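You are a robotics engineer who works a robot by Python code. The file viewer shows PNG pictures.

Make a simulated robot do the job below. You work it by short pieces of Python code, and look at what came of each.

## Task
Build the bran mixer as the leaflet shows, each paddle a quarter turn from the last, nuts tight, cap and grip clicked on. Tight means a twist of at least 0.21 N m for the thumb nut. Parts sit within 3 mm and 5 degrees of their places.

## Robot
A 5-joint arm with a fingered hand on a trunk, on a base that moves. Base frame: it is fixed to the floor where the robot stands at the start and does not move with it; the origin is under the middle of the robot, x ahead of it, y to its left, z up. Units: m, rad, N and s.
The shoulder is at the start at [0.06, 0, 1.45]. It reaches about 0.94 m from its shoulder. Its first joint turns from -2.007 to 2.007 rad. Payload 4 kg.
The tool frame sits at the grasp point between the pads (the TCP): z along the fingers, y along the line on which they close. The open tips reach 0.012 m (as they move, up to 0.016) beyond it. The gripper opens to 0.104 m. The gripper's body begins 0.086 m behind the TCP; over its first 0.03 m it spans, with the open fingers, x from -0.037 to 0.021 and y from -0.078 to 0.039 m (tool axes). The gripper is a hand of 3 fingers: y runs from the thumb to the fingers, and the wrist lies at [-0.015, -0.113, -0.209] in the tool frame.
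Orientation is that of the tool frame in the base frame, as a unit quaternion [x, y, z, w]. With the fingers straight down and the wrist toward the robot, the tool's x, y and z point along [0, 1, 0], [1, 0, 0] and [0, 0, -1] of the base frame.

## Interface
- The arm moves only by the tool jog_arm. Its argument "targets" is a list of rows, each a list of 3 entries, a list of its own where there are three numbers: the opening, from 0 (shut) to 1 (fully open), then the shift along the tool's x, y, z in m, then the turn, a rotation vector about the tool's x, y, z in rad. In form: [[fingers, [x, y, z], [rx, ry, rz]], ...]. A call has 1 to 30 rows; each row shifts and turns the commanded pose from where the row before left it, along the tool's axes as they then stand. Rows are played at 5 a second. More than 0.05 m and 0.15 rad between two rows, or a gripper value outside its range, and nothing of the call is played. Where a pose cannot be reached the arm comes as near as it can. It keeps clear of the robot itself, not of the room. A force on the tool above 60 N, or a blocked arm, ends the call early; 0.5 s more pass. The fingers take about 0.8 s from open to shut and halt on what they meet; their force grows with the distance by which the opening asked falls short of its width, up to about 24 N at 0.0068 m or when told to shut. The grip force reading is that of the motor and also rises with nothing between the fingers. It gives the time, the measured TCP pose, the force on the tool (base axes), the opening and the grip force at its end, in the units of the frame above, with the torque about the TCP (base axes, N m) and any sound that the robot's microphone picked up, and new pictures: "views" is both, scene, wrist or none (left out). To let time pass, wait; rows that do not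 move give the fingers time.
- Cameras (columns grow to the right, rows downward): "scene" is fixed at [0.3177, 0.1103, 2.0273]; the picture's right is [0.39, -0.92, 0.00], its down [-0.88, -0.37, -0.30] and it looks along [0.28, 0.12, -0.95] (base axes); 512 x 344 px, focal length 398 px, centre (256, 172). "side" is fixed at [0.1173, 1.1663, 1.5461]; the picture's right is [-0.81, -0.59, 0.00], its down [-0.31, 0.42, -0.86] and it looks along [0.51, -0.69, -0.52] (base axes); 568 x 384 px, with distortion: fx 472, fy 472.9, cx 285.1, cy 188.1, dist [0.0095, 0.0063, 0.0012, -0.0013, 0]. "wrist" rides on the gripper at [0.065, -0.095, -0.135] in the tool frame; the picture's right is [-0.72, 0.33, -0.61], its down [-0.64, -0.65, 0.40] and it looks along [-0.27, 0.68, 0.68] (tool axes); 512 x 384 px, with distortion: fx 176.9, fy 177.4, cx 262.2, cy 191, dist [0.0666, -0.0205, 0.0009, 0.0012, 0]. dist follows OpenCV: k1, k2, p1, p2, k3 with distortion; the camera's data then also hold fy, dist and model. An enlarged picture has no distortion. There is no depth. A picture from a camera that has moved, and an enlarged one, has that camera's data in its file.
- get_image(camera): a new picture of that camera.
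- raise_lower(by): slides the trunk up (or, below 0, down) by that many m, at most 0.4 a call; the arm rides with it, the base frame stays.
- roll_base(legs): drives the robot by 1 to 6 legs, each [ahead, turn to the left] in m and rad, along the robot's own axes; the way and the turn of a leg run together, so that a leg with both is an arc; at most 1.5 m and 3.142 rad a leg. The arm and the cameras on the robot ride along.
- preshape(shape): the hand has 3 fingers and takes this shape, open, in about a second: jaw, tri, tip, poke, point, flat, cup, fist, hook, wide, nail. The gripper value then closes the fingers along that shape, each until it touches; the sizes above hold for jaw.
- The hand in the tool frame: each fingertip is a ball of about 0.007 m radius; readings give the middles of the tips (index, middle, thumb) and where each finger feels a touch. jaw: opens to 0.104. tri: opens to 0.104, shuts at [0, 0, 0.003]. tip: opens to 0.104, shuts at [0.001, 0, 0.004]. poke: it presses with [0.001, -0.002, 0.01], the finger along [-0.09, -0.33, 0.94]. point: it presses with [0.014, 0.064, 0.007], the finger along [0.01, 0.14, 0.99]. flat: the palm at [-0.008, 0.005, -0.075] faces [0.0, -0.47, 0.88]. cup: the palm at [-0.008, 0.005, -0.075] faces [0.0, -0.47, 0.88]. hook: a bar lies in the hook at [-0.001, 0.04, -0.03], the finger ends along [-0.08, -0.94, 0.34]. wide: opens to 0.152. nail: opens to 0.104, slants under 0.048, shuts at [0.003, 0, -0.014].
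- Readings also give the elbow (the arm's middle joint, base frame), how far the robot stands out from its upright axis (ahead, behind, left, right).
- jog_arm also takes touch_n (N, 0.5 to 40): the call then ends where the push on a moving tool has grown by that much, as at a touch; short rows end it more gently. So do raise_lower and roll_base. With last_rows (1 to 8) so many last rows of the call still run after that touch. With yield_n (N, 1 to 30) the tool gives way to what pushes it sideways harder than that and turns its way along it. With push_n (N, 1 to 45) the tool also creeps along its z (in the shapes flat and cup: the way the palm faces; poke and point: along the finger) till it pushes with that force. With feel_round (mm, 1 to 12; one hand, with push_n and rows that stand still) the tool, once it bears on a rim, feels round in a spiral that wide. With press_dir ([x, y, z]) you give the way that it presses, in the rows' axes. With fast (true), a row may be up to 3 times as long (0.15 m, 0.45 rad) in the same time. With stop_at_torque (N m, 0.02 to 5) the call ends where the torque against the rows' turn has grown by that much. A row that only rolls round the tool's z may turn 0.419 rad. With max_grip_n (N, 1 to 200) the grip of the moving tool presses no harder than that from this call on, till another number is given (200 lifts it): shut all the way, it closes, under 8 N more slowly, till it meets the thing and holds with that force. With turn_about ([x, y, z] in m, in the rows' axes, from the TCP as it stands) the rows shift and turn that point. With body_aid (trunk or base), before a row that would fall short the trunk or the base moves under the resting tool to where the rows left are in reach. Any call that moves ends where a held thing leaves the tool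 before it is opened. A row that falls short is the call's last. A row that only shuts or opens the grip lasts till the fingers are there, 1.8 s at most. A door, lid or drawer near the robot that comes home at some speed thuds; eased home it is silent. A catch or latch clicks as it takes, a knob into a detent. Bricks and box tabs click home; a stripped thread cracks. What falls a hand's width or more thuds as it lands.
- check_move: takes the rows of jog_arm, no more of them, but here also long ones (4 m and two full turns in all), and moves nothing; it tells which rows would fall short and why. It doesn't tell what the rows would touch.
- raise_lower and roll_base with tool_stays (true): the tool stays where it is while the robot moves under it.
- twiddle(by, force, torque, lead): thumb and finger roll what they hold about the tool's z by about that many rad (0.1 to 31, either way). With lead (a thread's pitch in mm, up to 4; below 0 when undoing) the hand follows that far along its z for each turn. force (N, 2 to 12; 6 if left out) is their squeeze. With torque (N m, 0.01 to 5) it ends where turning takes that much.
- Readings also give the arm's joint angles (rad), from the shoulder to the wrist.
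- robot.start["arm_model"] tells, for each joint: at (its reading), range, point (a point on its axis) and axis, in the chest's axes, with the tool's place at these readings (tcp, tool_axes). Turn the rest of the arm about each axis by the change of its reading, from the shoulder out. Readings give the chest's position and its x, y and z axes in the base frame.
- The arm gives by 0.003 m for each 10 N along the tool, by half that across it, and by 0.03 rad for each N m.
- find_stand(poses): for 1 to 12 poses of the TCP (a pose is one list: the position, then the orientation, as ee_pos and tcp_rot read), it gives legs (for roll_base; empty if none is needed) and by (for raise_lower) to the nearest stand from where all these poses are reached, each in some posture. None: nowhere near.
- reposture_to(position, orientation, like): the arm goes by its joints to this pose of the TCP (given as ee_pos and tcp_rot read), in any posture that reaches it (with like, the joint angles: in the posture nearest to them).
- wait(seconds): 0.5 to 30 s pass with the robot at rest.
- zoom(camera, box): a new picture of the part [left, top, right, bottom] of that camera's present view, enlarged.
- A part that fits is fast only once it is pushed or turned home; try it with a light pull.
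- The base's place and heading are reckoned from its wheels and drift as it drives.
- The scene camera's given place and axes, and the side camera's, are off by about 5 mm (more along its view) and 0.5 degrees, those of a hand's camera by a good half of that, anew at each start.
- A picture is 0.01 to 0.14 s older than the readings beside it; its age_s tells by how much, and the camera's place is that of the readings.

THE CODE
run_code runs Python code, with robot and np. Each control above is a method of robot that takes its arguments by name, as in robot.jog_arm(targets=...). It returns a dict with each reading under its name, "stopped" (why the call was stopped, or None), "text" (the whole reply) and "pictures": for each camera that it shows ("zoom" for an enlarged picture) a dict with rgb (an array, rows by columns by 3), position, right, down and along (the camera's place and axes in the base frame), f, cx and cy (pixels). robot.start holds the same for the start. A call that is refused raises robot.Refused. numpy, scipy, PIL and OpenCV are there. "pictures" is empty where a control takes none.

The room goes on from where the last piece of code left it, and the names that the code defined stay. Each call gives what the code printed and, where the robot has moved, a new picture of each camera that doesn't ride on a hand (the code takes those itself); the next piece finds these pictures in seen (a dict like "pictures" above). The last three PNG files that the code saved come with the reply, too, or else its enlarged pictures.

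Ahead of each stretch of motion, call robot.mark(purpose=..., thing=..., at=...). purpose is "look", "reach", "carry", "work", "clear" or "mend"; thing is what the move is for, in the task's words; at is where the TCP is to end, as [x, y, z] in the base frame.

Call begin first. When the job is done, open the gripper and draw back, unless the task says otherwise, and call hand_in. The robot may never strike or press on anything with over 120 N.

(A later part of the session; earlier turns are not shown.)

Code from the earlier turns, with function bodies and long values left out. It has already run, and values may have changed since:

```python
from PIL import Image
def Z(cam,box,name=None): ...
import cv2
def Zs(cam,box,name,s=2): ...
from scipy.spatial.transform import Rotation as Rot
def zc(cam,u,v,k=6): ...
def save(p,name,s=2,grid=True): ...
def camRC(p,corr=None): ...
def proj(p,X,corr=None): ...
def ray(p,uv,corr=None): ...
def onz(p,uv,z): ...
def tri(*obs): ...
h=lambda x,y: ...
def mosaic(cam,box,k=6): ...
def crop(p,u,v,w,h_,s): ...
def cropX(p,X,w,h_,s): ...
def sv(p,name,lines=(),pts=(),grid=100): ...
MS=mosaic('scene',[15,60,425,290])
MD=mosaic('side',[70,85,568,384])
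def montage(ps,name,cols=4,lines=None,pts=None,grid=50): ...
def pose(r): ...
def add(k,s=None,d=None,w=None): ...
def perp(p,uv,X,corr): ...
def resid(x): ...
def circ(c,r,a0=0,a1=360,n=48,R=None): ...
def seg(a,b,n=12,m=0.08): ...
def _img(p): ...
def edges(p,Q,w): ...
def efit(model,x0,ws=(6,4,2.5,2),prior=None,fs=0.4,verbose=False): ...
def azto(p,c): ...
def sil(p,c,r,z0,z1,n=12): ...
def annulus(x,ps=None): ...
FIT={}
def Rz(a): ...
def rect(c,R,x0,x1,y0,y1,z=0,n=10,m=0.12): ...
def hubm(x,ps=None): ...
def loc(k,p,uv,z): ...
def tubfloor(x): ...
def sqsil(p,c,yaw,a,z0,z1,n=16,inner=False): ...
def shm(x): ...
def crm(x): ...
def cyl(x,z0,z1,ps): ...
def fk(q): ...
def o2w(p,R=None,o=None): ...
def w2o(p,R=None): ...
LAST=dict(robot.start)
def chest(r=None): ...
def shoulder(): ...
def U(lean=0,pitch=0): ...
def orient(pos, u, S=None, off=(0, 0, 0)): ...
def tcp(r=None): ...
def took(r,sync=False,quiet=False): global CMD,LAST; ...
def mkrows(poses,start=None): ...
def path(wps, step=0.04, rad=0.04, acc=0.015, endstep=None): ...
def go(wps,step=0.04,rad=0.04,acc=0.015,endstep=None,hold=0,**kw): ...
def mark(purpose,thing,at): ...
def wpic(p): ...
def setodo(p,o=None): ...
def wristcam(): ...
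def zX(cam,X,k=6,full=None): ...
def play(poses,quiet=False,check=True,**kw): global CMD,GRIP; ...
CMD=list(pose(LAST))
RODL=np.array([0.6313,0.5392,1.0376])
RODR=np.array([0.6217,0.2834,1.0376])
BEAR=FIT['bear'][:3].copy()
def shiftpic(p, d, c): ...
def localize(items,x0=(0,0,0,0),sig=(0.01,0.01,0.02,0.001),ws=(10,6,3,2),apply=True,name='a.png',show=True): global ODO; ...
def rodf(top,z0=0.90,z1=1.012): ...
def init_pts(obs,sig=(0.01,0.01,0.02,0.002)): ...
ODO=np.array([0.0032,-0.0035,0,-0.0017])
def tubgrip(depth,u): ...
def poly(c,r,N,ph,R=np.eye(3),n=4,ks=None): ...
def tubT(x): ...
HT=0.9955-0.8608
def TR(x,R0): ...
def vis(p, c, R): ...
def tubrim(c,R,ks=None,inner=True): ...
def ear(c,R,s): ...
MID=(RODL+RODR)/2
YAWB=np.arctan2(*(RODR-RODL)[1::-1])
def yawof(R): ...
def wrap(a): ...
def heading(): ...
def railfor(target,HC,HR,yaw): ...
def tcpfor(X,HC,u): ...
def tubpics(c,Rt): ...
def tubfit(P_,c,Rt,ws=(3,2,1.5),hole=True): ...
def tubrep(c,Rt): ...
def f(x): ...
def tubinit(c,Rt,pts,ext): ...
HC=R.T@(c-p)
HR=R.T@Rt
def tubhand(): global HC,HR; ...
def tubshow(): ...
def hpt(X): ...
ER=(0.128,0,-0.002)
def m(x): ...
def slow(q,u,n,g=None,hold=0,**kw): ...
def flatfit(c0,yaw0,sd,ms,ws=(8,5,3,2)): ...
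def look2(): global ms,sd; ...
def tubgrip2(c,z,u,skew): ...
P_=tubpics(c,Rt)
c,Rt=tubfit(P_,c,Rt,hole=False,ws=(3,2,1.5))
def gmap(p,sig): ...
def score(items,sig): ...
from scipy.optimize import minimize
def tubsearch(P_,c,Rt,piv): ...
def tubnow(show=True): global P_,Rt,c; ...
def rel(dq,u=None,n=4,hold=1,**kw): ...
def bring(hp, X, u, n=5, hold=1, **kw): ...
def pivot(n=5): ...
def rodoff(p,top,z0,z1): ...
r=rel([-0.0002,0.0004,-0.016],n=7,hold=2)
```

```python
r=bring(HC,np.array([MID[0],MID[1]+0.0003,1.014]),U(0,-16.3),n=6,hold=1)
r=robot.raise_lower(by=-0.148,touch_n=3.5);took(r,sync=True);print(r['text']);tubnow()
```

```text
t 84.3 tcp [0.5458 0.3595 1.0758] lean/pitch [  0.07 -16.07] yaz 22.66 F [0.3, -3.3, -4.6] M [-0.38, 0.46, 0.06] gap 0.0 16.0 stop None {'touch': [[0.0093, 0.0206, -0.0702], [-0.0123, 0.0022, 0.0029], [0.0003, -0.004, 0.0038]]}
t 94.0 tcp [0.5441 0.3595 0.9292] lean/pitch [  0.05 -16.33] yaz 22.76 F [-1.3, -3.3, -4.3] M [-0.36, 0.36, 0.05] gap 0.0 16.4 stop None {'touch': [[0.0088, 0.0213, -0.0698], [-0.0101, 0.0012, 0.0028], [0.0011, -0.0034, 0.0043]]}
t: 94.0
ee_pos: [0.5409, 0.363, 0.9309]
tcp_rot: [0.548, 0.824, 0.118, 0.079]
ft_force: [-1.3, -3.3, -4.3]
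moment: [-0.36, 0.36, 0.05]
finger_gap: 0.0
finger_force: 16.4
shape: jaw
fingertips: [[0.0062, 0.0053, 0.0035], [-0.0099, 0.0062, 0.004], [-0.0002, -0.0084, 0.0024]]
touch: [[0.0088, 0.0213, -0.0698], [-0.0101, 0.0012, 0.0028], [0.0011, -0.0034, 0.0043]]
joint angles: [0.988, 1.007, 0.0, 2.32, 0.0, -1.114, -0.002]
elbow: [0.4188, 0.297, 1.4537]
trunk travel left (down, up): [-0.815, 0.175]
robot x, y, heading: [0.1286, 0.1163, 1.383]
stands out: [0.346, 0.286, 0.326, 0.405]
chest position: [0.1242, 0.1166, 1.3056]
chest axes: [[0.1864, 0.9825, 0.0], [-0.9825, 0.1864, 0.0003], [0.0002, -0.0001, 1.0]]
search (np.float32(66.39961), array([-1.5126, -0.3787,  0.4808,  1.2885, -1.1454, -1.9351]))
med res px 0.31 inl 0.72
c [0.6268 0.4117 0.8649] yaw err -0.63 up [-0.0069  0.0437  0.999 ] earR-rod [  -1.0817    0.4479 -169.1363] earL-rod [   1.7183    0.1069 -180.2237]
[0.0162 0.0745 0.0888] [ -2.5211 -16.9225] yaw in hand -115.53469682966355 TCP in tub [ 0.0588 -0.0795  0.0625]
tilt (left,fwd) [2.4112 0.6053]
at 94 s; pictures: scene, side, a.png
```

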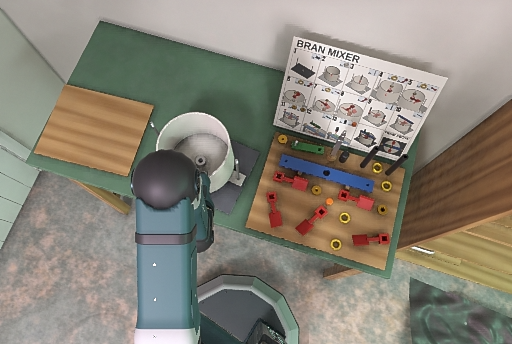

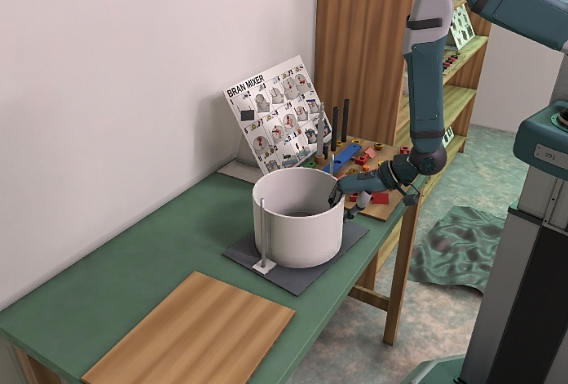

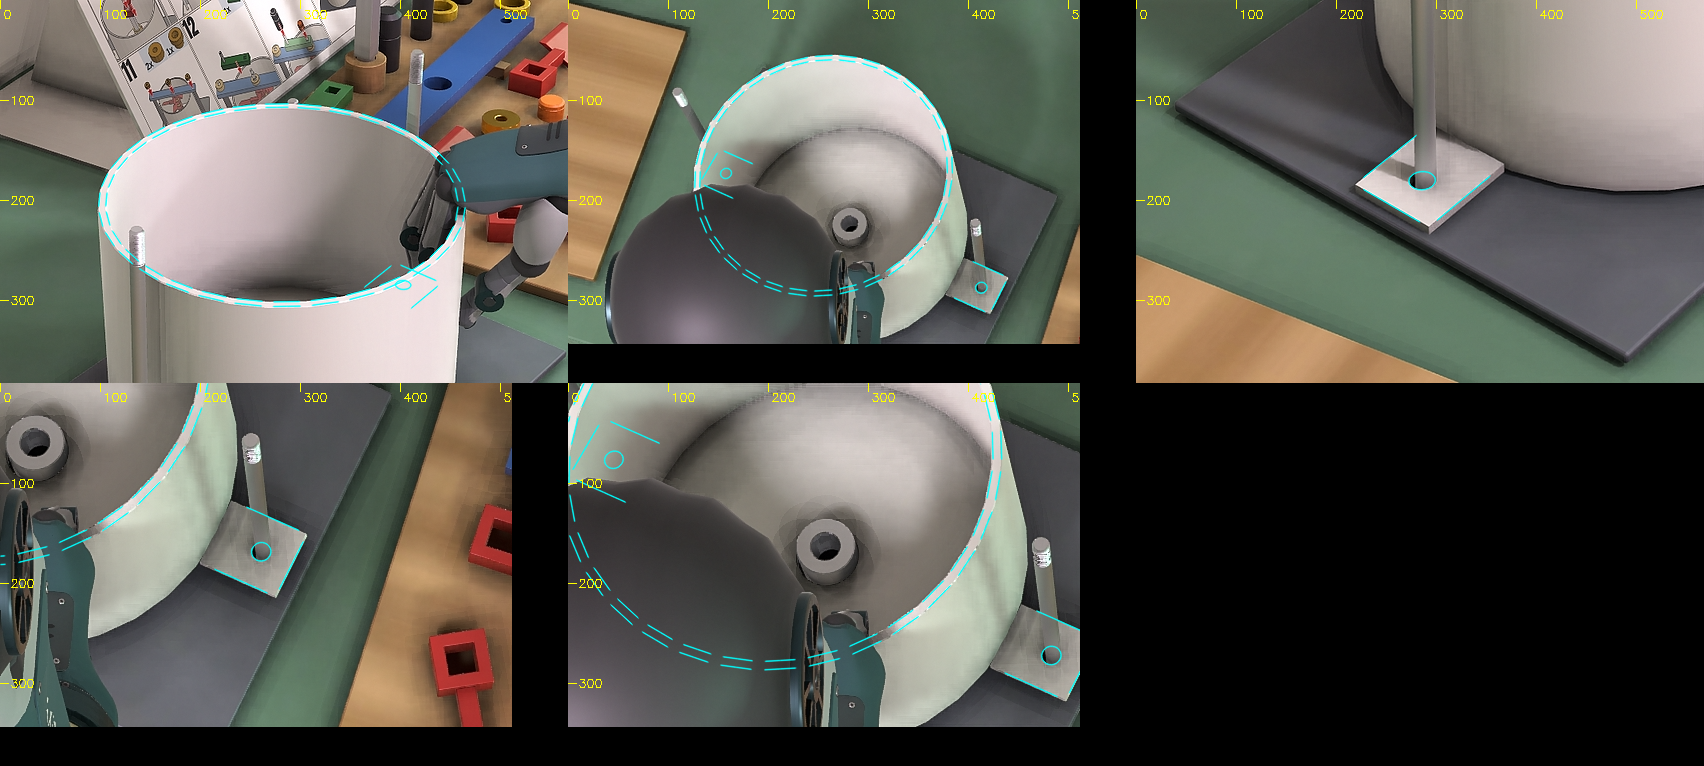

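```python
r=rel([0.0004,-0.003,-0.007],n=4,hold=1);print(r['mean force'] if 'mean force' in r else '')
pc,Rc=o2w(*CMD)
mark('clear','tub',[0.56,0.33,1.07])
r=play([(0.3,pc,Rc)]*2)
r=go([(pc+[0,0,0.10],U(0,-8),0.3),(np.array([0.56,0.30,1.09]),U(0,0),0.35)],step=0.035,acc=0.012,max_grip_n=200)
c=np.array([MID[0],MID[1],0.8592]);Rt=Rz(YAWB);P_=tubpics(c,Rt);c,Rt=tubfit(P_,c,Rt,hole=False);tubrep(c,Rt);tubshow()
```

```text
t 95.1 tcp [0.5451 0.3572 0.9224] lean/pitch [ -0.57 -16.67] yaz 21.99 F [-2.1, -6.6, -0.2] M [-0.08, 0.21, 0.11] gap 0.0 15.9 stop None {'touch': [[0.0052, 0.0004, 0.0021], [-0.0097, 0.0025, 0.0027], [0.0016, -0.0034, 0.0041]]}

t 97.7 tcp [0.5457 0.3577 0.9224] lean/pitch [ -0.04 -16.17] yaz 22.32 F [1.0, -0.3, 0.8] M [-0.01, -0.01, 0.01] gap 0.0305 0.1 stop None {}
t 99.8 tcp [0.5605 0.2996 1.0878] lean/pitch [-0.18  0.14] yaz 14.54 F [0.1, -0.3, -0.2] M [-0.01, -0.01, 0.01] gap 0.0354 0.0 stop None {}
med res px 0.32 inl 0.72
c [0.6269 0.412  0.8588] yaw err -0.56 up [-0.0011  0.001   1.    ] earR-rod [  -0.8101    0.7102 -180.6641] earL-rod [   1.6795    0.6244 -180.8972]
at 100 s; pictures: scene, side, a.png
```

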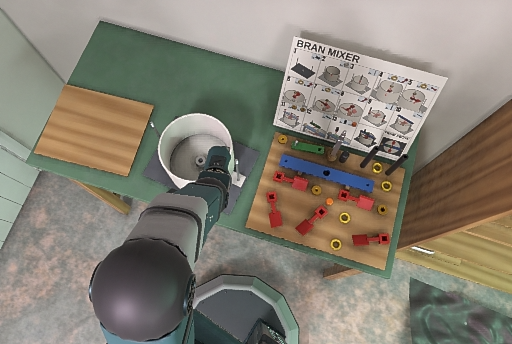

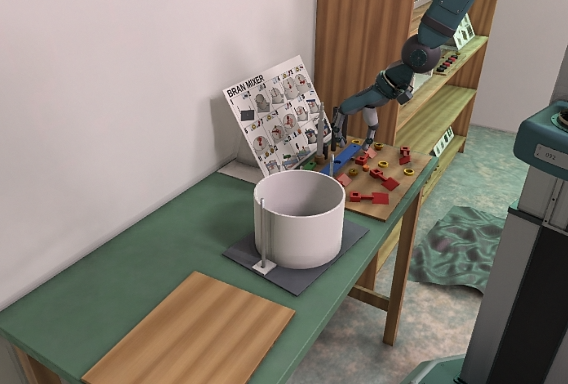

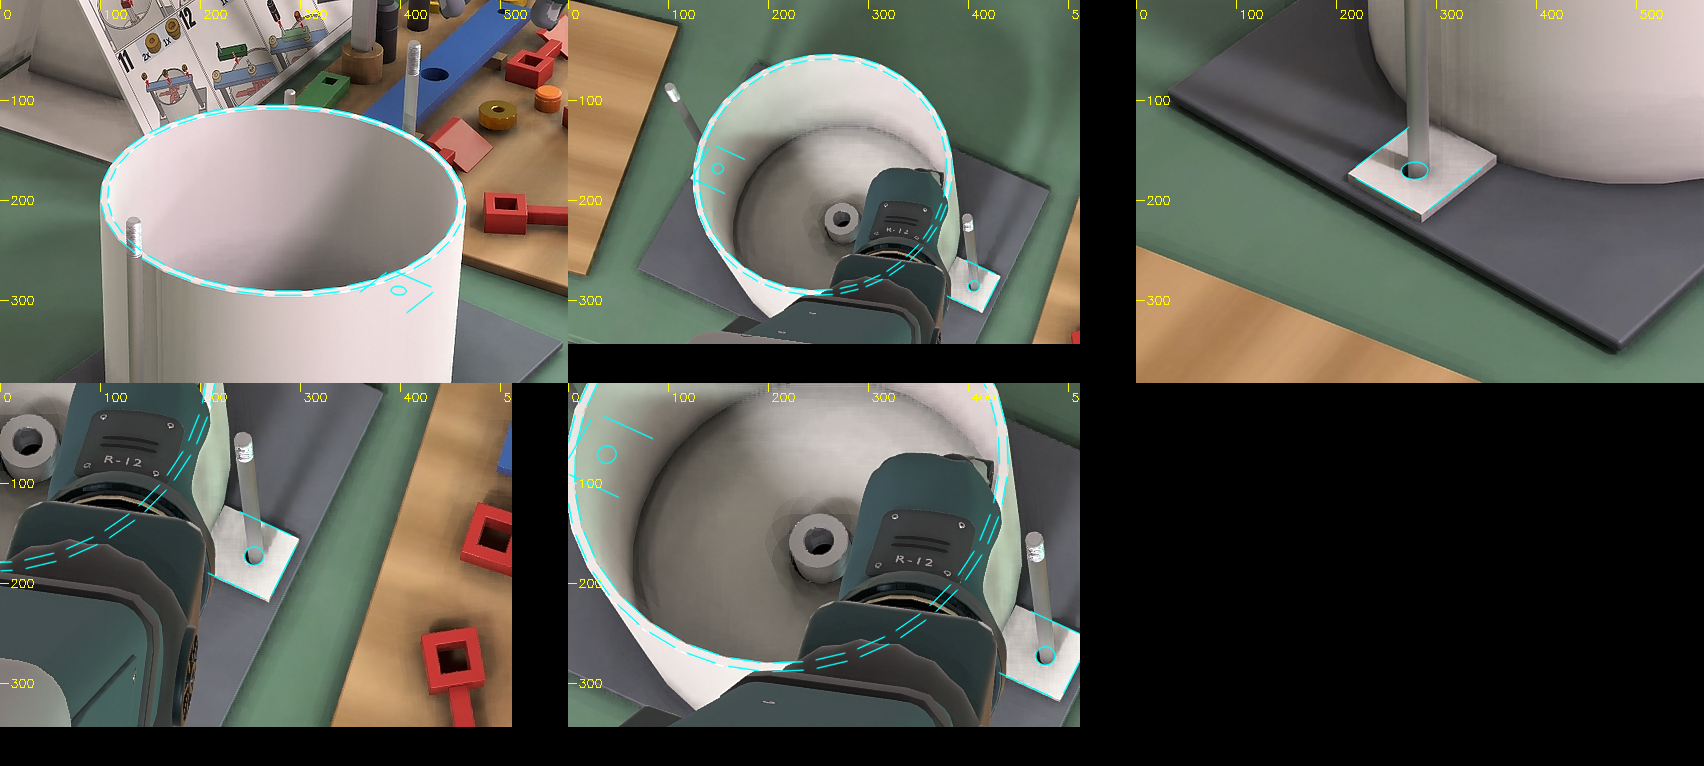

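```python
RIMZ=0.8588+HT
g=[np.array([x,y,0.0]) for x in np.arange(-0.1,0.5,0.1) for y in np.arange(-0.8,-0.15,0.1)]
q=cropX(MD,[0.25,-0.5,0],1000,900,1.0)
im=sv(q,None,pts=g,lines=[circ([0.087,-0.099,0],0.326)])
for X in g:
    u,v=proj(q,X);cv2.putText(im,'%.1f,%.1f'%(X[0],X[1]),(int(u)+3,int(v)-3),0,0.4,(0,0,0),1)
Image.fromarray(im).save('a.png')
S0=shoulder();print(S0,np.degrees(heading()))
```

```text
[0.1375 0.1732 1.3041] 79.2631410555041
at 100 s; pictures: a.png
```

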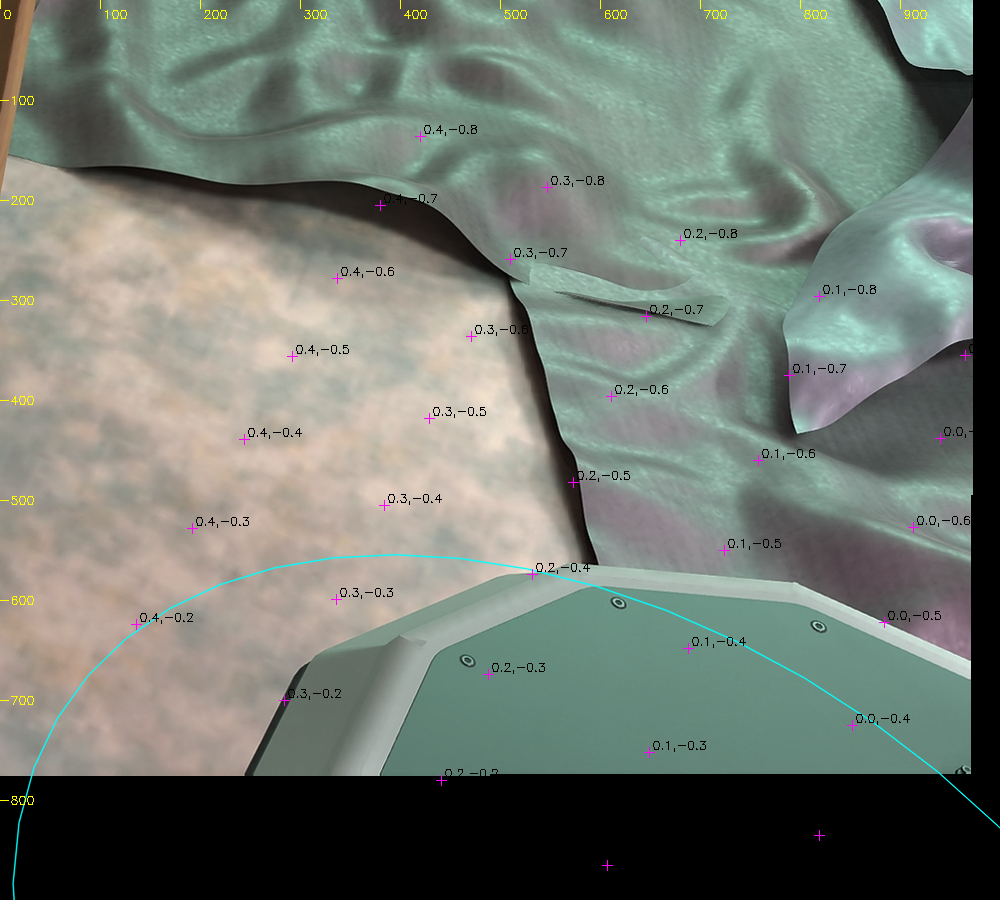

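```python
SH0=np.array([0.803,0.0465,1.0542])
mark('reach','shaft',[SH0[0],SH0[1],0.993])
r=robot.roll_base(legs=[[-0.2,0]]);took(r,sync=True);print(shoulder(),np.degrees(heading()),r['text'])
r=go([(np.array([0.74,0.05,1.10]),U(),0.4),(np.array([0.785,0.047,1.085]),U(),0.4)])
W=wristcam();sv(crop(W,256,192,512,384,2),'a.png',pts=[RODL,RODR,SH0]+[FIT[k][:3] for k in('ring1','ring2','ring3','ring4','nut1','nut2','bush','P1','P2','P3','P4','P5','brL','brC','brR','crank')])
```

```text
t 101.7 tcp [0.5231 0.095  1.0884] lean/pitch [-0.25  0.05] yaz 14.38 F [0.4, 0.8, -1.1] M [-0.01, -0.01, 0.0] gap 0.0354 0.0 stop None {}
[ 0.1019 -0.03    1.3045] 79.09348104069151 t: 101.7
ee_pos: [0.5199, 0.0985, 1.0901]
tcp_rot: [0.613, 0.79, 0.001, -0.002]
ft_force: [0.4, 0.8, -1.1]
moment: [-0.01, -0.01, 0.0]
finger_gap: 0.0354
finger_force: 0.0
shape: jaw
fingertips: [[0.0064, 0.0246, 0.0041], [-0.0111, 0.0255, 0.0042], [0.0004, -0.0266, 0.0029]]
joint angles: [1.127, 0.354, 0.0, 2.382, 0.0, -0.241, 0.005]
elbow: [0.2441, 0.0131, 1.6132]
trunk travel left (down, up): [-0.819, 0.171]
robot x, y, heading: [0.0825, -0.0831, 1.381]
stands out: [0.299, 0.286, 0.326, 0.455]
chest position: [0.0872, -0.0854, 1.3061]
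chest axes: [[0.1892, 0.9819, 0.0009], [-0.9819, 0.1892, 0.0], [-0.0001, -0.0009, 1.0]]
t 103.9 tcp [0.786  0.0472 1.0852] lean/pitch [-0.01  0.16] yaz 5.19 F [-0.6, 1.0, -0.5] M [0.01, 0.01, -0.02] gap 0.0408 0.0 stop None {}
Traceback (most recent call last):
  File "code64", line 6, in <module>
    W=wristcam();sv(crop(W,256,192,512,384,2),'a.png',pts=[RODL,RODR,SH0]+[FIT[k][:3] for k in('ring1','ring2','ring3','ring4','nut1','nut2','bush','P1','P2','P3','P4','P5','brL','brC','brR','crank')])
                 ~~^^^^^^^^^^^^^^^^^^^^^^^^^^^^^^^^^^^^^^^^^^^^^^^^^^^^^^^^^^^^^^^^^^^^^^^^^^^^^^^^^^^^^^^^^^^^^^^^^^^^^^^^^^^^^^^^^^^^^^^^^^^^^^^^^^^^^^^^^^^^^^^^^^^^^^^^^^^^^^^^^^^^^^^^^^^^^^^^^^^^^^
  File "code6", line 39, in sv
    cv2.drawMarker(im,(int(round(u)),int(round(v))),(255,0,255),cv2.MARKER_CROSS,11,1)
    ~~~~~~~~~~~~~~^^^^^^^^^^^^^^^^^^^^^^^^^^^^^^^^^^^^^^^^^^^^^^^^^^^^^^^^^^^^^^^^^^^^
cv2.error: OpenCV(4.12.0) :-1: error: (-5:Bad argument) in function 'drawMarker'
> Overload resolution failed:
>  - Can't parse 'position'. Sequence item with index 0 has a wrong type
>  - Can't parse 'position'. Sequence item with index 0 has a wrong type
at 104 s; pictures: scene, side
```

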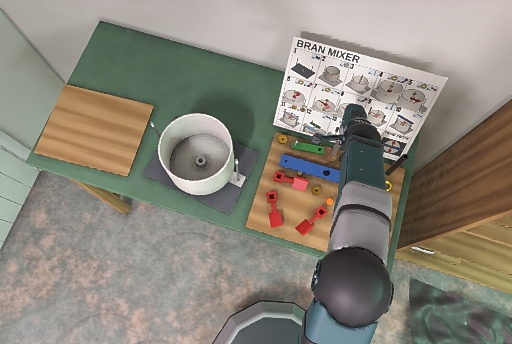

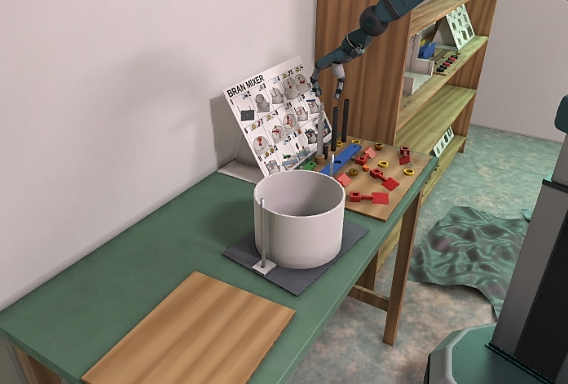

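```python
def sv(p,name,lines=(),pts=(),grid=100):
    im=np.ascontiguousarray(p['rgb'].copy());H,W_=im.shape[:2];R,C=camRC(p)
    def ok(X):
        Y=(np.asarray(X,float)-C)@R;return (Y[...,2]>0.01)&(np.hypot(Y[...,0],Y[...,1])<2.0*Y[...,2])
    for L in lines:
        L=np.array(L);L=L[ok(L)]
        if len(L)<2:continue
        uv=np.clip(proj(p,L)-0.5,-2e4,2e4)
        cv2.polylines(im,[np.round(uv*16).astype(np.int32)],False,(0,255,255),1,cv2.LINE_AA,4)
    for X in pts:
        if not ok(X):continue
        u,v=proj(p,np.array(X))-0.5
        cv2.drawMarker(im,(int(round(u)),int(round(v))),(255,0,255),cv2.MARKER_CROSS,11,1)
    if grid:
        for x in range(0,W_,grid):
            cv2.line(im,(x,0),(x,8),(255,255,0),1);cv2.putText(im,str(x),(x+3,18),0,0.4,(255,255,0),1)
        for y in range(grid,H,grid):
            cv2.line(im,(0,y),(8,y),(255,255,0),1);cv2.putText(im,str(y),(10,y+4),0,0.4,(255,255,0),1)
    if name: Image.fromarray(im).save(name)
    return im
ALLP=[RODL,RODR,SH0]+[FIT[k][:3] for k in('ring1','ring2','ring3','ring4','nut1','nut2','bush','P1','P2','P3','P4','P5','brL','brC','brR','crank')]
W=wristcam();sv(crop(W,256,192,512,384,2.4),'a.png',pts=ALLP)
```

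```text
at 104 s; pictures: a.png
```

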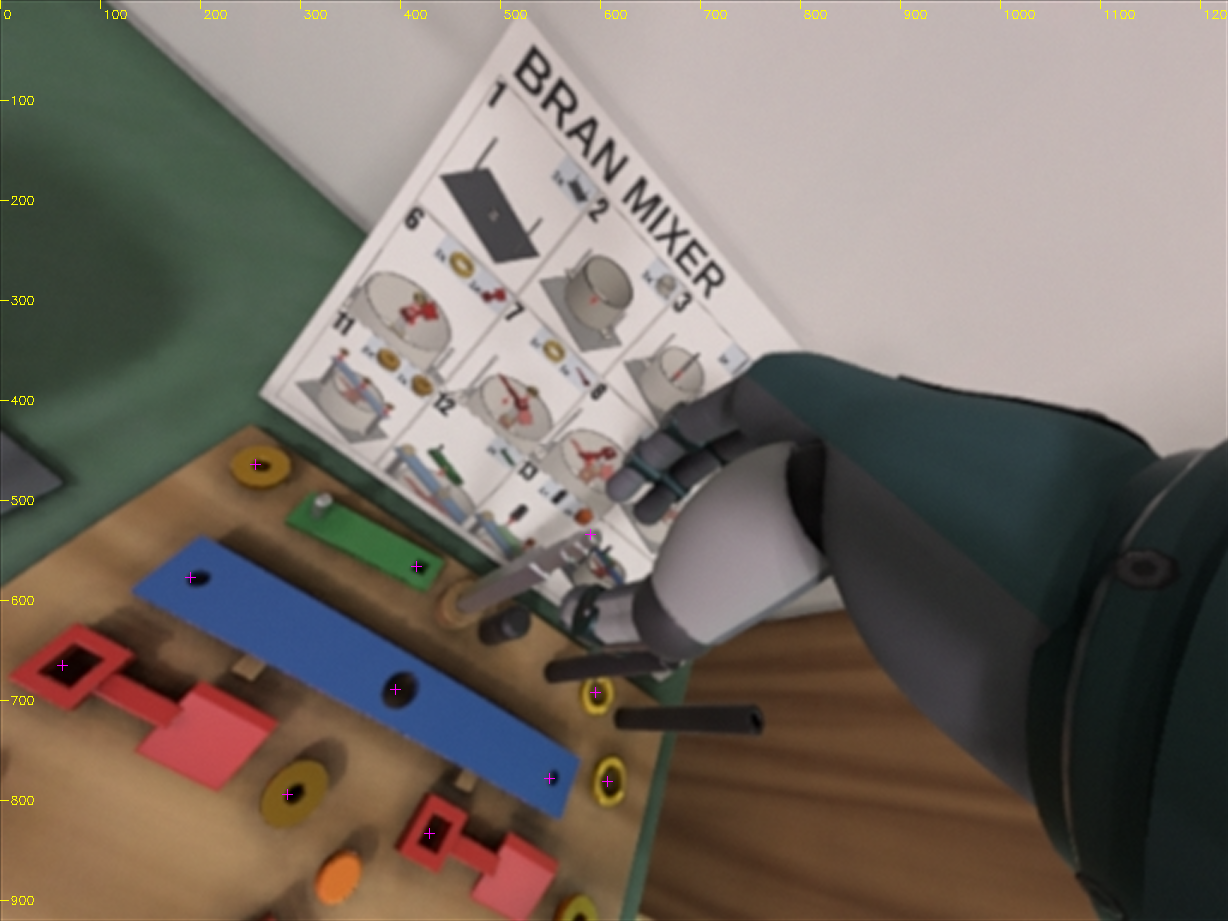

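```python
def featL(k):
    x=FIT[k]
    if k in('P1','P2','P3','P4','P5'): return [Q for a in x[4:6] for Q in rect(x[:3],Rz(x[3]),-a,a,-a,a,n=6)]
    if k=='crank': return rect(x[:3],Rz(x[3]),-x[4],x[4],-x[4],x[4],n=5)
    return [circ(x[:3],r,n=28) for r in x[3:]]
def movecam(p,x,C0):
    q=dict(p);Q=Rot.from_rotvec(x[3:6]).as_matrix();q['position']=Q@(p['position']-C0)+C0+x[:3]
    for k in('right','down','along'):q[k]=Q@p[k]
    return q
HE=[];STAND=1
def campose(items,W,search=True,show=True,ws=(4,2.5,1.5)):
    C0=camRC(W)[1];x=np.zeros(6)
    for p,_ in items:_img(p);gmap(p,5);gmap(p,2)
    if search:
        Qs=[(p,np.concatenate(f(p) if callable(f) else f)) for p,f in items]
        sc=lambda x,sig:score([(movecam(p,np.r_[x[:3]*0.001,0,0,x[3]*0.004],C0),Q,1) for p,Q in Qs],sig)
        g=np.arange(-8,8.1,2) if search is True else np.arange(-search,search+.1,2)
        G=sorted([(sc(np.array([a,b,0,0]),5),a,b) for a in g for b in g],reverse=True);y=np.array([G[0][1],G[0][2],0,0.])
        for sig in(5,2): y=minimize(lambda y:-sc(y,sig),y,method='Nelder-Mead',options=dict(initial_simplex=y+np.vstack([np.zeros(4),np.eye(4)]),maxfev=200)).x
        x=np.r_[y[:3]*0.001,0,0,y[3]*0.004]
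    def m(x):
        out=[]
        for p,f in items:
            q=movecam(p,x,C0);out+=[(q,Q) for Q in (f(q) if callable(f) else f)]
        return out
    x=efit(m,x,ws=ws,verbose=True,prior=lambda x:x/np.array([.02,.02,.005,.01,.01,.02]))
    print('camera shift mm',x[:3]*1000,'rot deg',np.degrees(x[3:]))
    if show:
        ims=[]
        for p,f in items:
            q=movecam(p,x,C0);L=f(q) if callable(f) else f;u,v=proj(q,np.concatenate(L).mean(0));q=crop(q,u,v,260,260,1);ims.append(dict(q,rgb=sv(q,None,lines=L,grid=0)))
        montage(ims,'a.png',cols=min(5,len(ims)),grid=0)
    Rw,Cw=camRC(movecam(W,x,C0));HE.append(dict(stand=STAND,raw=W['raw'],R=Rw,C=Cw,q=LAST['joint angles'],tcp=pose(LAST)))
    return x
def planar(x,C0):
    global ODO
    c=tcp()[0];Q3=Rot.from_rotvec(x[3:]).as_matrix();cn=Q3@(c-C0)+C0+x[:3];Q=Rz(x[5])
    t=Q@(np.array([ODO[0],ODO[1],ODO[3]])-c)+cn;ODO=np.array([t[0],t[1],ODO[2]+x[5],t[2]]);print('tcp shift mm',(cn-c)*1000,'ODO',ODO,'shoulder',shoulder())
ks=['nut1','nut2','brL','brC','brR','ring3','ring4','P1','P4','crank']
items=[(zX('wrist',FIT[k][:3],6,W),featL(k)) for k in ks]
x=campose(items,W);planar(x,camRC(W)[1])
```

```text
med res px 0.29 inl 0.82
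camera shift mm [-1.7958  3.2816 -0.1123] rot deg [-0.0766 -0.0213 -0.0007]
tcp shift mm [-1.7469  3.102  -0.0029] ODO [ 0.0015 -0.0004 -0.     -0.0017] shoulder [ 0.0995 -0.0271  1.3038]
at 104 s; pictures: a.png
```

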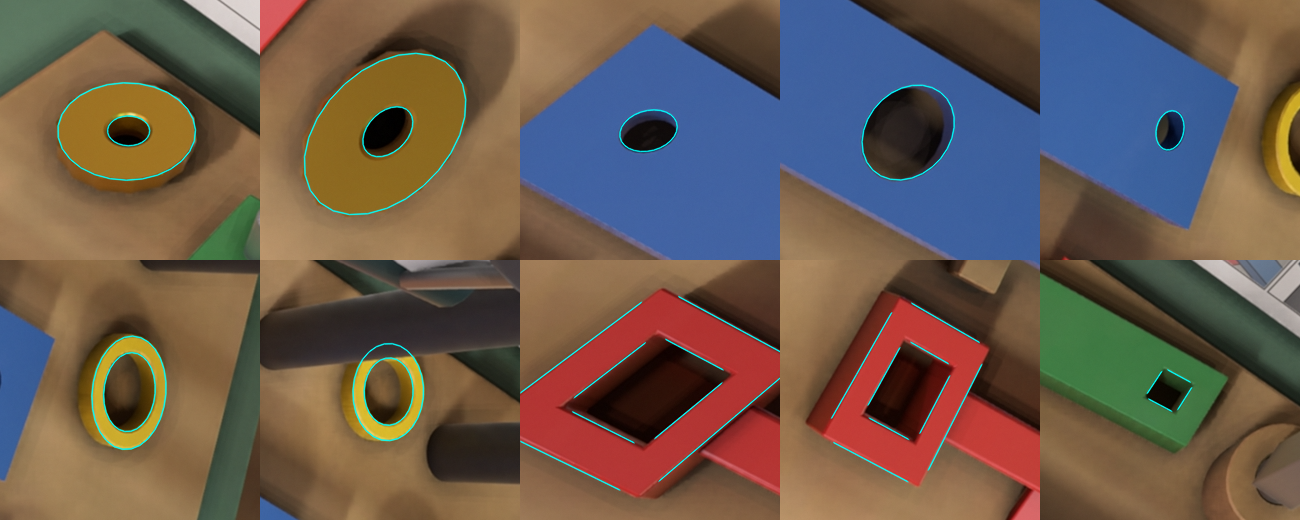

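```python
def shut(n=2,g=0,**kw):
    return play([(g,*o2w(*CMD))]*n,check=False,**kw)
hp=np.array([-0.002,0,0.003]);g=tcpfor(np.array([SH0[0],SH0[1],0.988]),hp,U())
r=go([(g+[0,0,0.07],U(),0.35),(g,U(),0.3)],step=0.025,acc=0.01,endstep=0.006,rad=0.015);print(g)
r=shut(1,max_grip_n=14);print(r['fingertips'])
mark('carry','shaft',[BEAR[0],BEAR[1],0.99])
pc,Rc=o2w(*CMD)
r=go([(pc+[0,0,0.05],U(),0)],step=0.015,acc=0.008,hold=2);print(r['mean force'],r['fingertips'])
p,R=tcp();W=wristcam();w=zX('wrist',p-[0,0,0.05],3,W);sdp=zX('side',p-[0,0,0.03],4)
montage([crop(w,256,192,512,384,1.5),crop(sdp,284,192,568,384,1.5)],'a.png',cols=2)
```

```text
t 105.8 tcp [0.8012 0.0479 0.9907] lean/pitch [0. 0.] yaz 5.19 F [0.3, 0.2, 0.0] M [0.01, 0.01, 0.0] gap 0.0331 0.1 stop None {}
[0.8028 0.0485 0.991 ]
t 107.3 tcp [0.8013 0.048  0.9909] lean/pitch [0. 0.] yaz 5.19 F [0.6, 0.7, 0.0] M [0.03, 0.0, 0.0] gap 0.0115 6.5 stop None {'touch': [[0.0064, 0.0036, 0.0043], [-0.0066, 0.0041, 0.0035], [0.0009, -0.0099, 0.0029]]}
[[0.0063, 0.01, 0.0037], [-0.0103, 0.01, 0.0034], [-0.0004, -0.0169, 0.003]]
t 108.8 tcp [0.8012 0.0496 1.0413] lean/pitch [0. 0.] yaz 5.11 F [0.1, -0.6, -2.8] M [-0.03, -0.04, 0.02] gap 0.0079 14.2 stop None {'touch': [[0.0042, 0.0051, 0.0045], [-0.0062, 0.0052, 0.0036], [-0.0004, -0.008, 0.0029]]}
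[0.04, 0.06, -2.38] [[0.0056, 0.01, 0.0041], [-0.0109, 0.007, 0.0025], [-0.0013, -0.0132, 0.0024]]
at 109 s; pictures: scene, side, a.png
```

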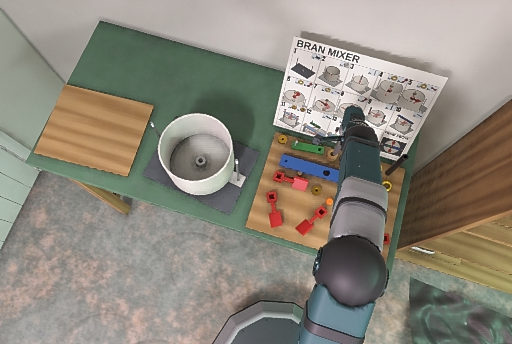

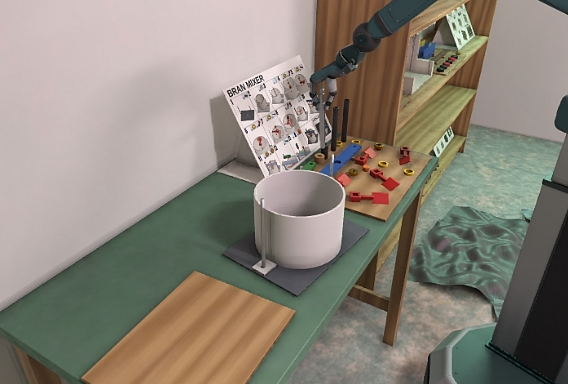

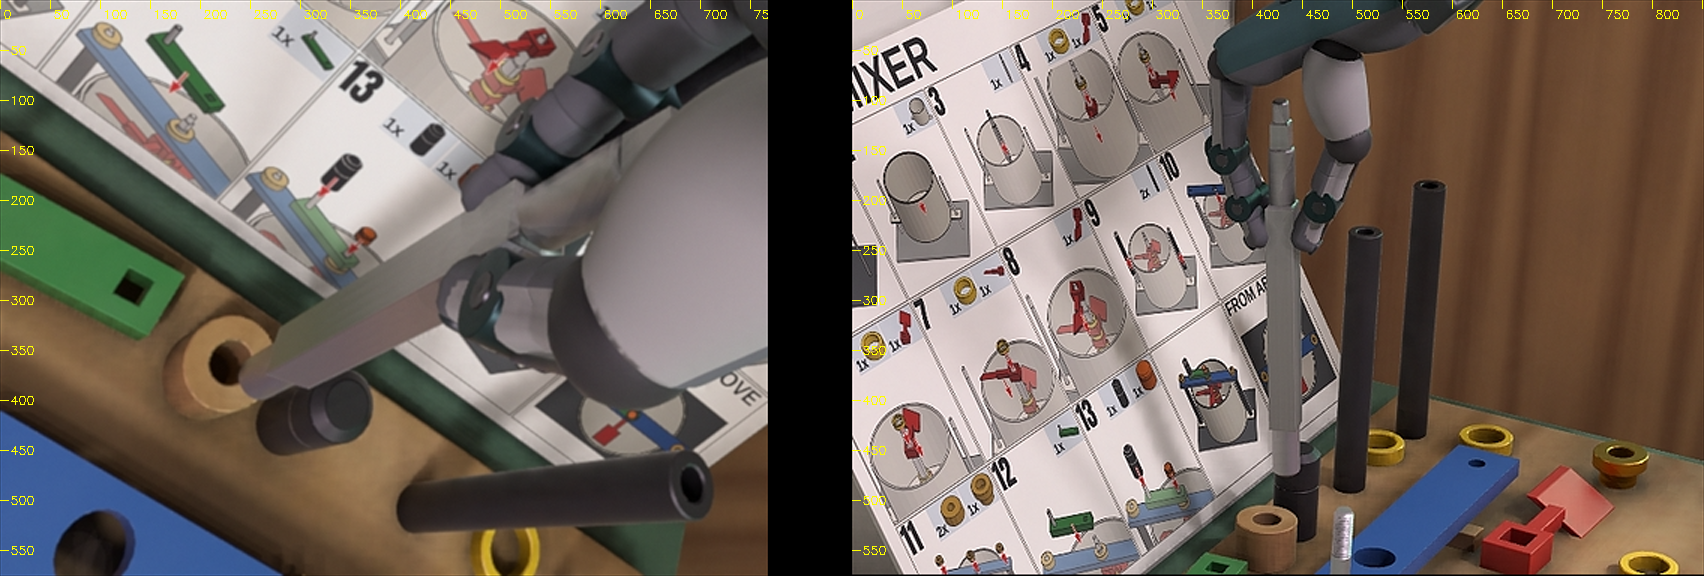

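```python
def silP(p,c,R,r,z0,z1,n=10,which=(0,1)):
    v=(camRC(p)[1]-c)@R;a=np.arctan2(v[1],v[0]);b=np.arccos(min(r/np.hypot(v[0],v[1]),1))
    out=[seg(c+R@[r*np.cos(a+s*b),r*np.sin(a+s*b),z0],c+R@[r*np.cos(a+s*b),r*np.sin(a+s*b),z1],n) for s in(1,-1)]
    return [out[i] for i in which]
def sqP(p,c,R,a,z0,z1,n=14,inner=True):
    v=(camRC(p)[1]-c)@R;V=np.array([(a,a),(-a,a),(-a,-a),(a,-a)]);d=-v[:2]/np.linalg.norm(v[:2]);n_=np.array([-d[1],d[0]])
    lat=((V-v[:2])@n_)/((V-v[:2])@d);I=[int(np.argmin(lat)),int(np.argmax(lat))]
    if inner:
        j=int(np.argmin((V-v[:2])@d));I.append(j)
    return [seg(c+R@[*V[i],z0],c+R@[*V[i],z1],n) for i in I]
def arcP(p,c,R,r,z,side,span=80,n=16):
    # near (side=1) or far (side=-1) half of a circle as seen from p
    v=(camRC(p)[1]-c)@R;a=np.degrees(np.arctan2(v[1],v[0]))+(0 if side>0 else 180)
    return circ(c+R@[0,0,z],r,a-span,a+span,n,R)
w6=zX('wrist',p-[0,0,0.07],4,W);s6=zX('side',p-[0,0,0.035],6)
def psearch(model,c,R,piv,rng=(4,4,10),tr=2,sigs=(4,2),nstart=4):
    def pose_(x):
        Q=Rot.from_rotvec(np.radians(x[:3])).as_matrix();return piv+Q@(c-piv)+np.array(x[3:6])*0.001,Q@R
    def sc(x,sig):
        it=model(*pose_(x));d={}
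        for p,Q in it:d.setdefault(id(p),[p,[]])[1].append(Q)
        return score([(p,np.concatenate(Q),1) for p,Q in d.values()],sig)-0.02*np.sum((np.array(x[3:])/tr)**2)
    ax=[np.linspace(-a,a,7) if a else [0] for a in rng]
    G=sorted([(sc([a,b,y,0,0,0],sigs[0]),a,b,y) for a in ax[0] for b in ax[1] for y in ax[2]],reverse=True);best=None
    for g in G[:nstart]:
        x=np.r_[g[1:],0,0,0]
        for sig in sigs:x=minimize(lambda x:-sc(x,sig),x,method='Nelder-Mead',options=dict(initial_simplex=x+np.vstack([np.zeros(6),np.diag([rng[0]/5+.1,rng[1]/5+.1,rng[2]/5+.1,tr/2,tr/2,tr/2])]),maxfev=350)).x
        if best is None or sc(x,1)>best[0]:best=(sc(x,1),x)
    return pose_(best[1])
def pfit(model,c,R,ws=(3,2,1.5),prior=None):
    pr=prior or (lambda x:np.r_[(x[:3]-c)/0.02,x[3:]/0.3])
    return TR(efit(lambda x:model(*TR(x,R)),[*c,0,0,0],ws=ws,verbose=True,prior=pr),R)
def showm(model,c,R,name='a.png',s=1.5,cols=3):
    d={}
    for p,Q in model(c,R):d.setdefault(id(p),[p,[]])[1].append(Q)
    ims=[]
    for p,L in d.values():
        H,W_=p['rgb'].shape[:2];q=crop(p,W_/2,H/2,W_,H,s);ims.append(dict(q,rgb=sv(q,None,lines=L,grid=0)))
    montage(ims,name,cols=min(cols,len(ims)),grid=100)
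RF=0.0065
def shm(c,R):
    return [(s6,Q) for Q in sqP(s6,c,R,0.007,-0.085,-0.169,20)+silP(s6,c,R,RF,-0.175,-0.194)+silP(s6,c,R,0.004,-0.002,-0.009,5)+silP(s6,c,R,0.006,-0.026,-0.05)+[arcP(s6,c,R,0.0035,0,-1),arcP(s6,c,R,RF-0.0005,-0.197,1,60)]]+\
           [(w6,Q) for Q in sqP(w6,c,R,0.007,-0.095,-0.169,20)+silP(w6,c,R,RF,-0.18,-0.194,6)+[arcP(w6,c,R,RF-0.0003,-0.197,1,60)]]
c=SH0+[0.001,0.002,0.05];Rs=Rz(np.radians(5.4));c,Rs=psearch(shm,c,Rs,p,rng=(3,5,15));c,Rs=pfit(shm,c,Rs);showm(shm,c,Rs,s=1.6)
def inhand(c,Rp):
    global HC,HR
    p,R=tcp();HC=R.T@(c-p);HR=R.T@Rp;u=-HR[:,2]
    print('c',c,'up',Rp[:,2],'yaw',np.degrees(yawof(Rp)).round(2),'| in hand',HC,'lean/pitch',np.degrees([np.arctan2(u[0],u[2]),np.arcsin(u[1])]).round(2),'yaw',np.degrees(wrap(yawof(Rp)-np.arctan2(R[1,1],R[0,1]))).round(2))
inhand(c,Rs)
x=efit(lambda x:[(s6,Q) for Q in silP(s6,c+Rs@[x[1],0,0],Rs,x[0],-0.175,-0.194)],[RF,0],ws=(2,1.5));print('foot r',x)
```

```text
med res px 0.25 inl 0.75
c [0.8035 0.0511 1.1063] up [0.042  0.0414 0.9983] yaw 16.99 | in hand [ 0.0013  0.0024 -0.065 ] lean/pitch [-2.15 -2.61] yaw 11.88
foot r [ 0.007  -0.0004]
at 109 s; pictures: a.png
```

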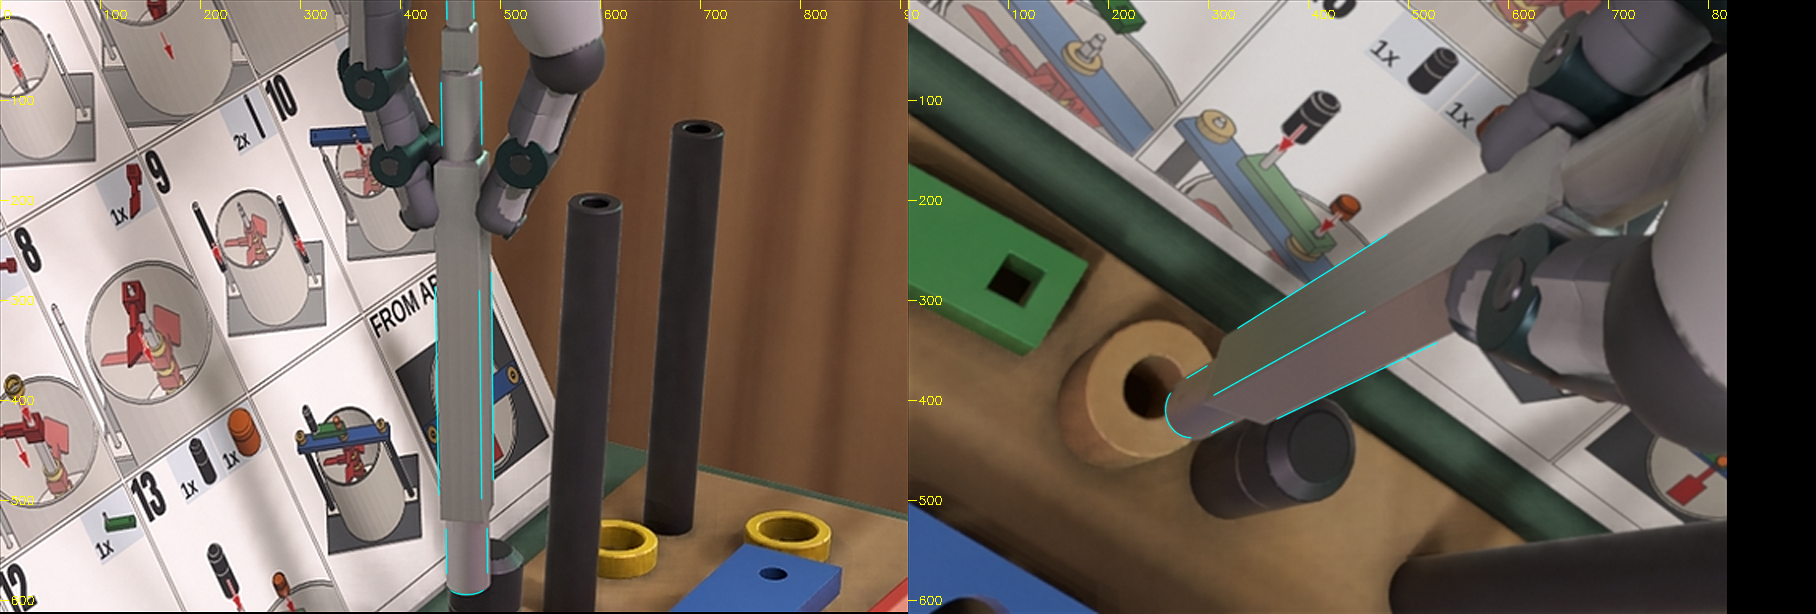

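```python
RF=0.0069;FOOT=(0,0,-0.197)
uS=-HR[:,2];pc,Rc=o2w(*CMD)
q=tcpfor(BEAR+[0,0,0.012],hpt(FOOT),uS);print(q)
r=go([(np.array([pc[0]-0.01,pc[1]+0.01,1.165]),uS,0),(np.array([q[0],q[1],1.165]),uS,0),(q,uS,0)],step=0.04,acc=0.01,endstep=0.005,rad=0.05,hold=2);print(r['fingertips'])
p,R=tcp();W=wristcam();sv(crop(W,256,192,512,384,2),'b.png',pts=ALLP+[BEAR])
w6=zX('wrist',BEAR+[0,0,0.03],6,W);s6=zX('side',p+[0,0,0.01],6);c=p+R@HC;Rs=R@HR
montage([crop(w6,256,192,512,384,1.6),crop(s6,284,192,568,384,1.6)],'a.png',cols=2,lines=[circ(BEAR,0.015),circ(BEAR,0.0073)]+sqP(w6,c,Rs,0.007,-0.053,-0.171))
```

```text
[0.6261 0.4125 1.0248]
t 113.6 tcp [0.6278 0.4124 1.0252] lean/pitch [-2.13 -2.64] yaz 35.69 F [0.6, 0.0, -2.8] M [0.0, -0.01, 0.0] gap 0.0067 14.0 stop None {'touch': [[0.0037, 0.0057, 0.0033], [-0.0061, 0.0052, 0.0026], [0.0016, -0.0077, 0.0021]]}
[[0.0056, 0.01, 0.0041], [-0.0113, 0.0054, 0.0035], [-0.0002, -0.0139, 0.0028]]
at 114 s; pictures: scene, side, b.png, a.png
```

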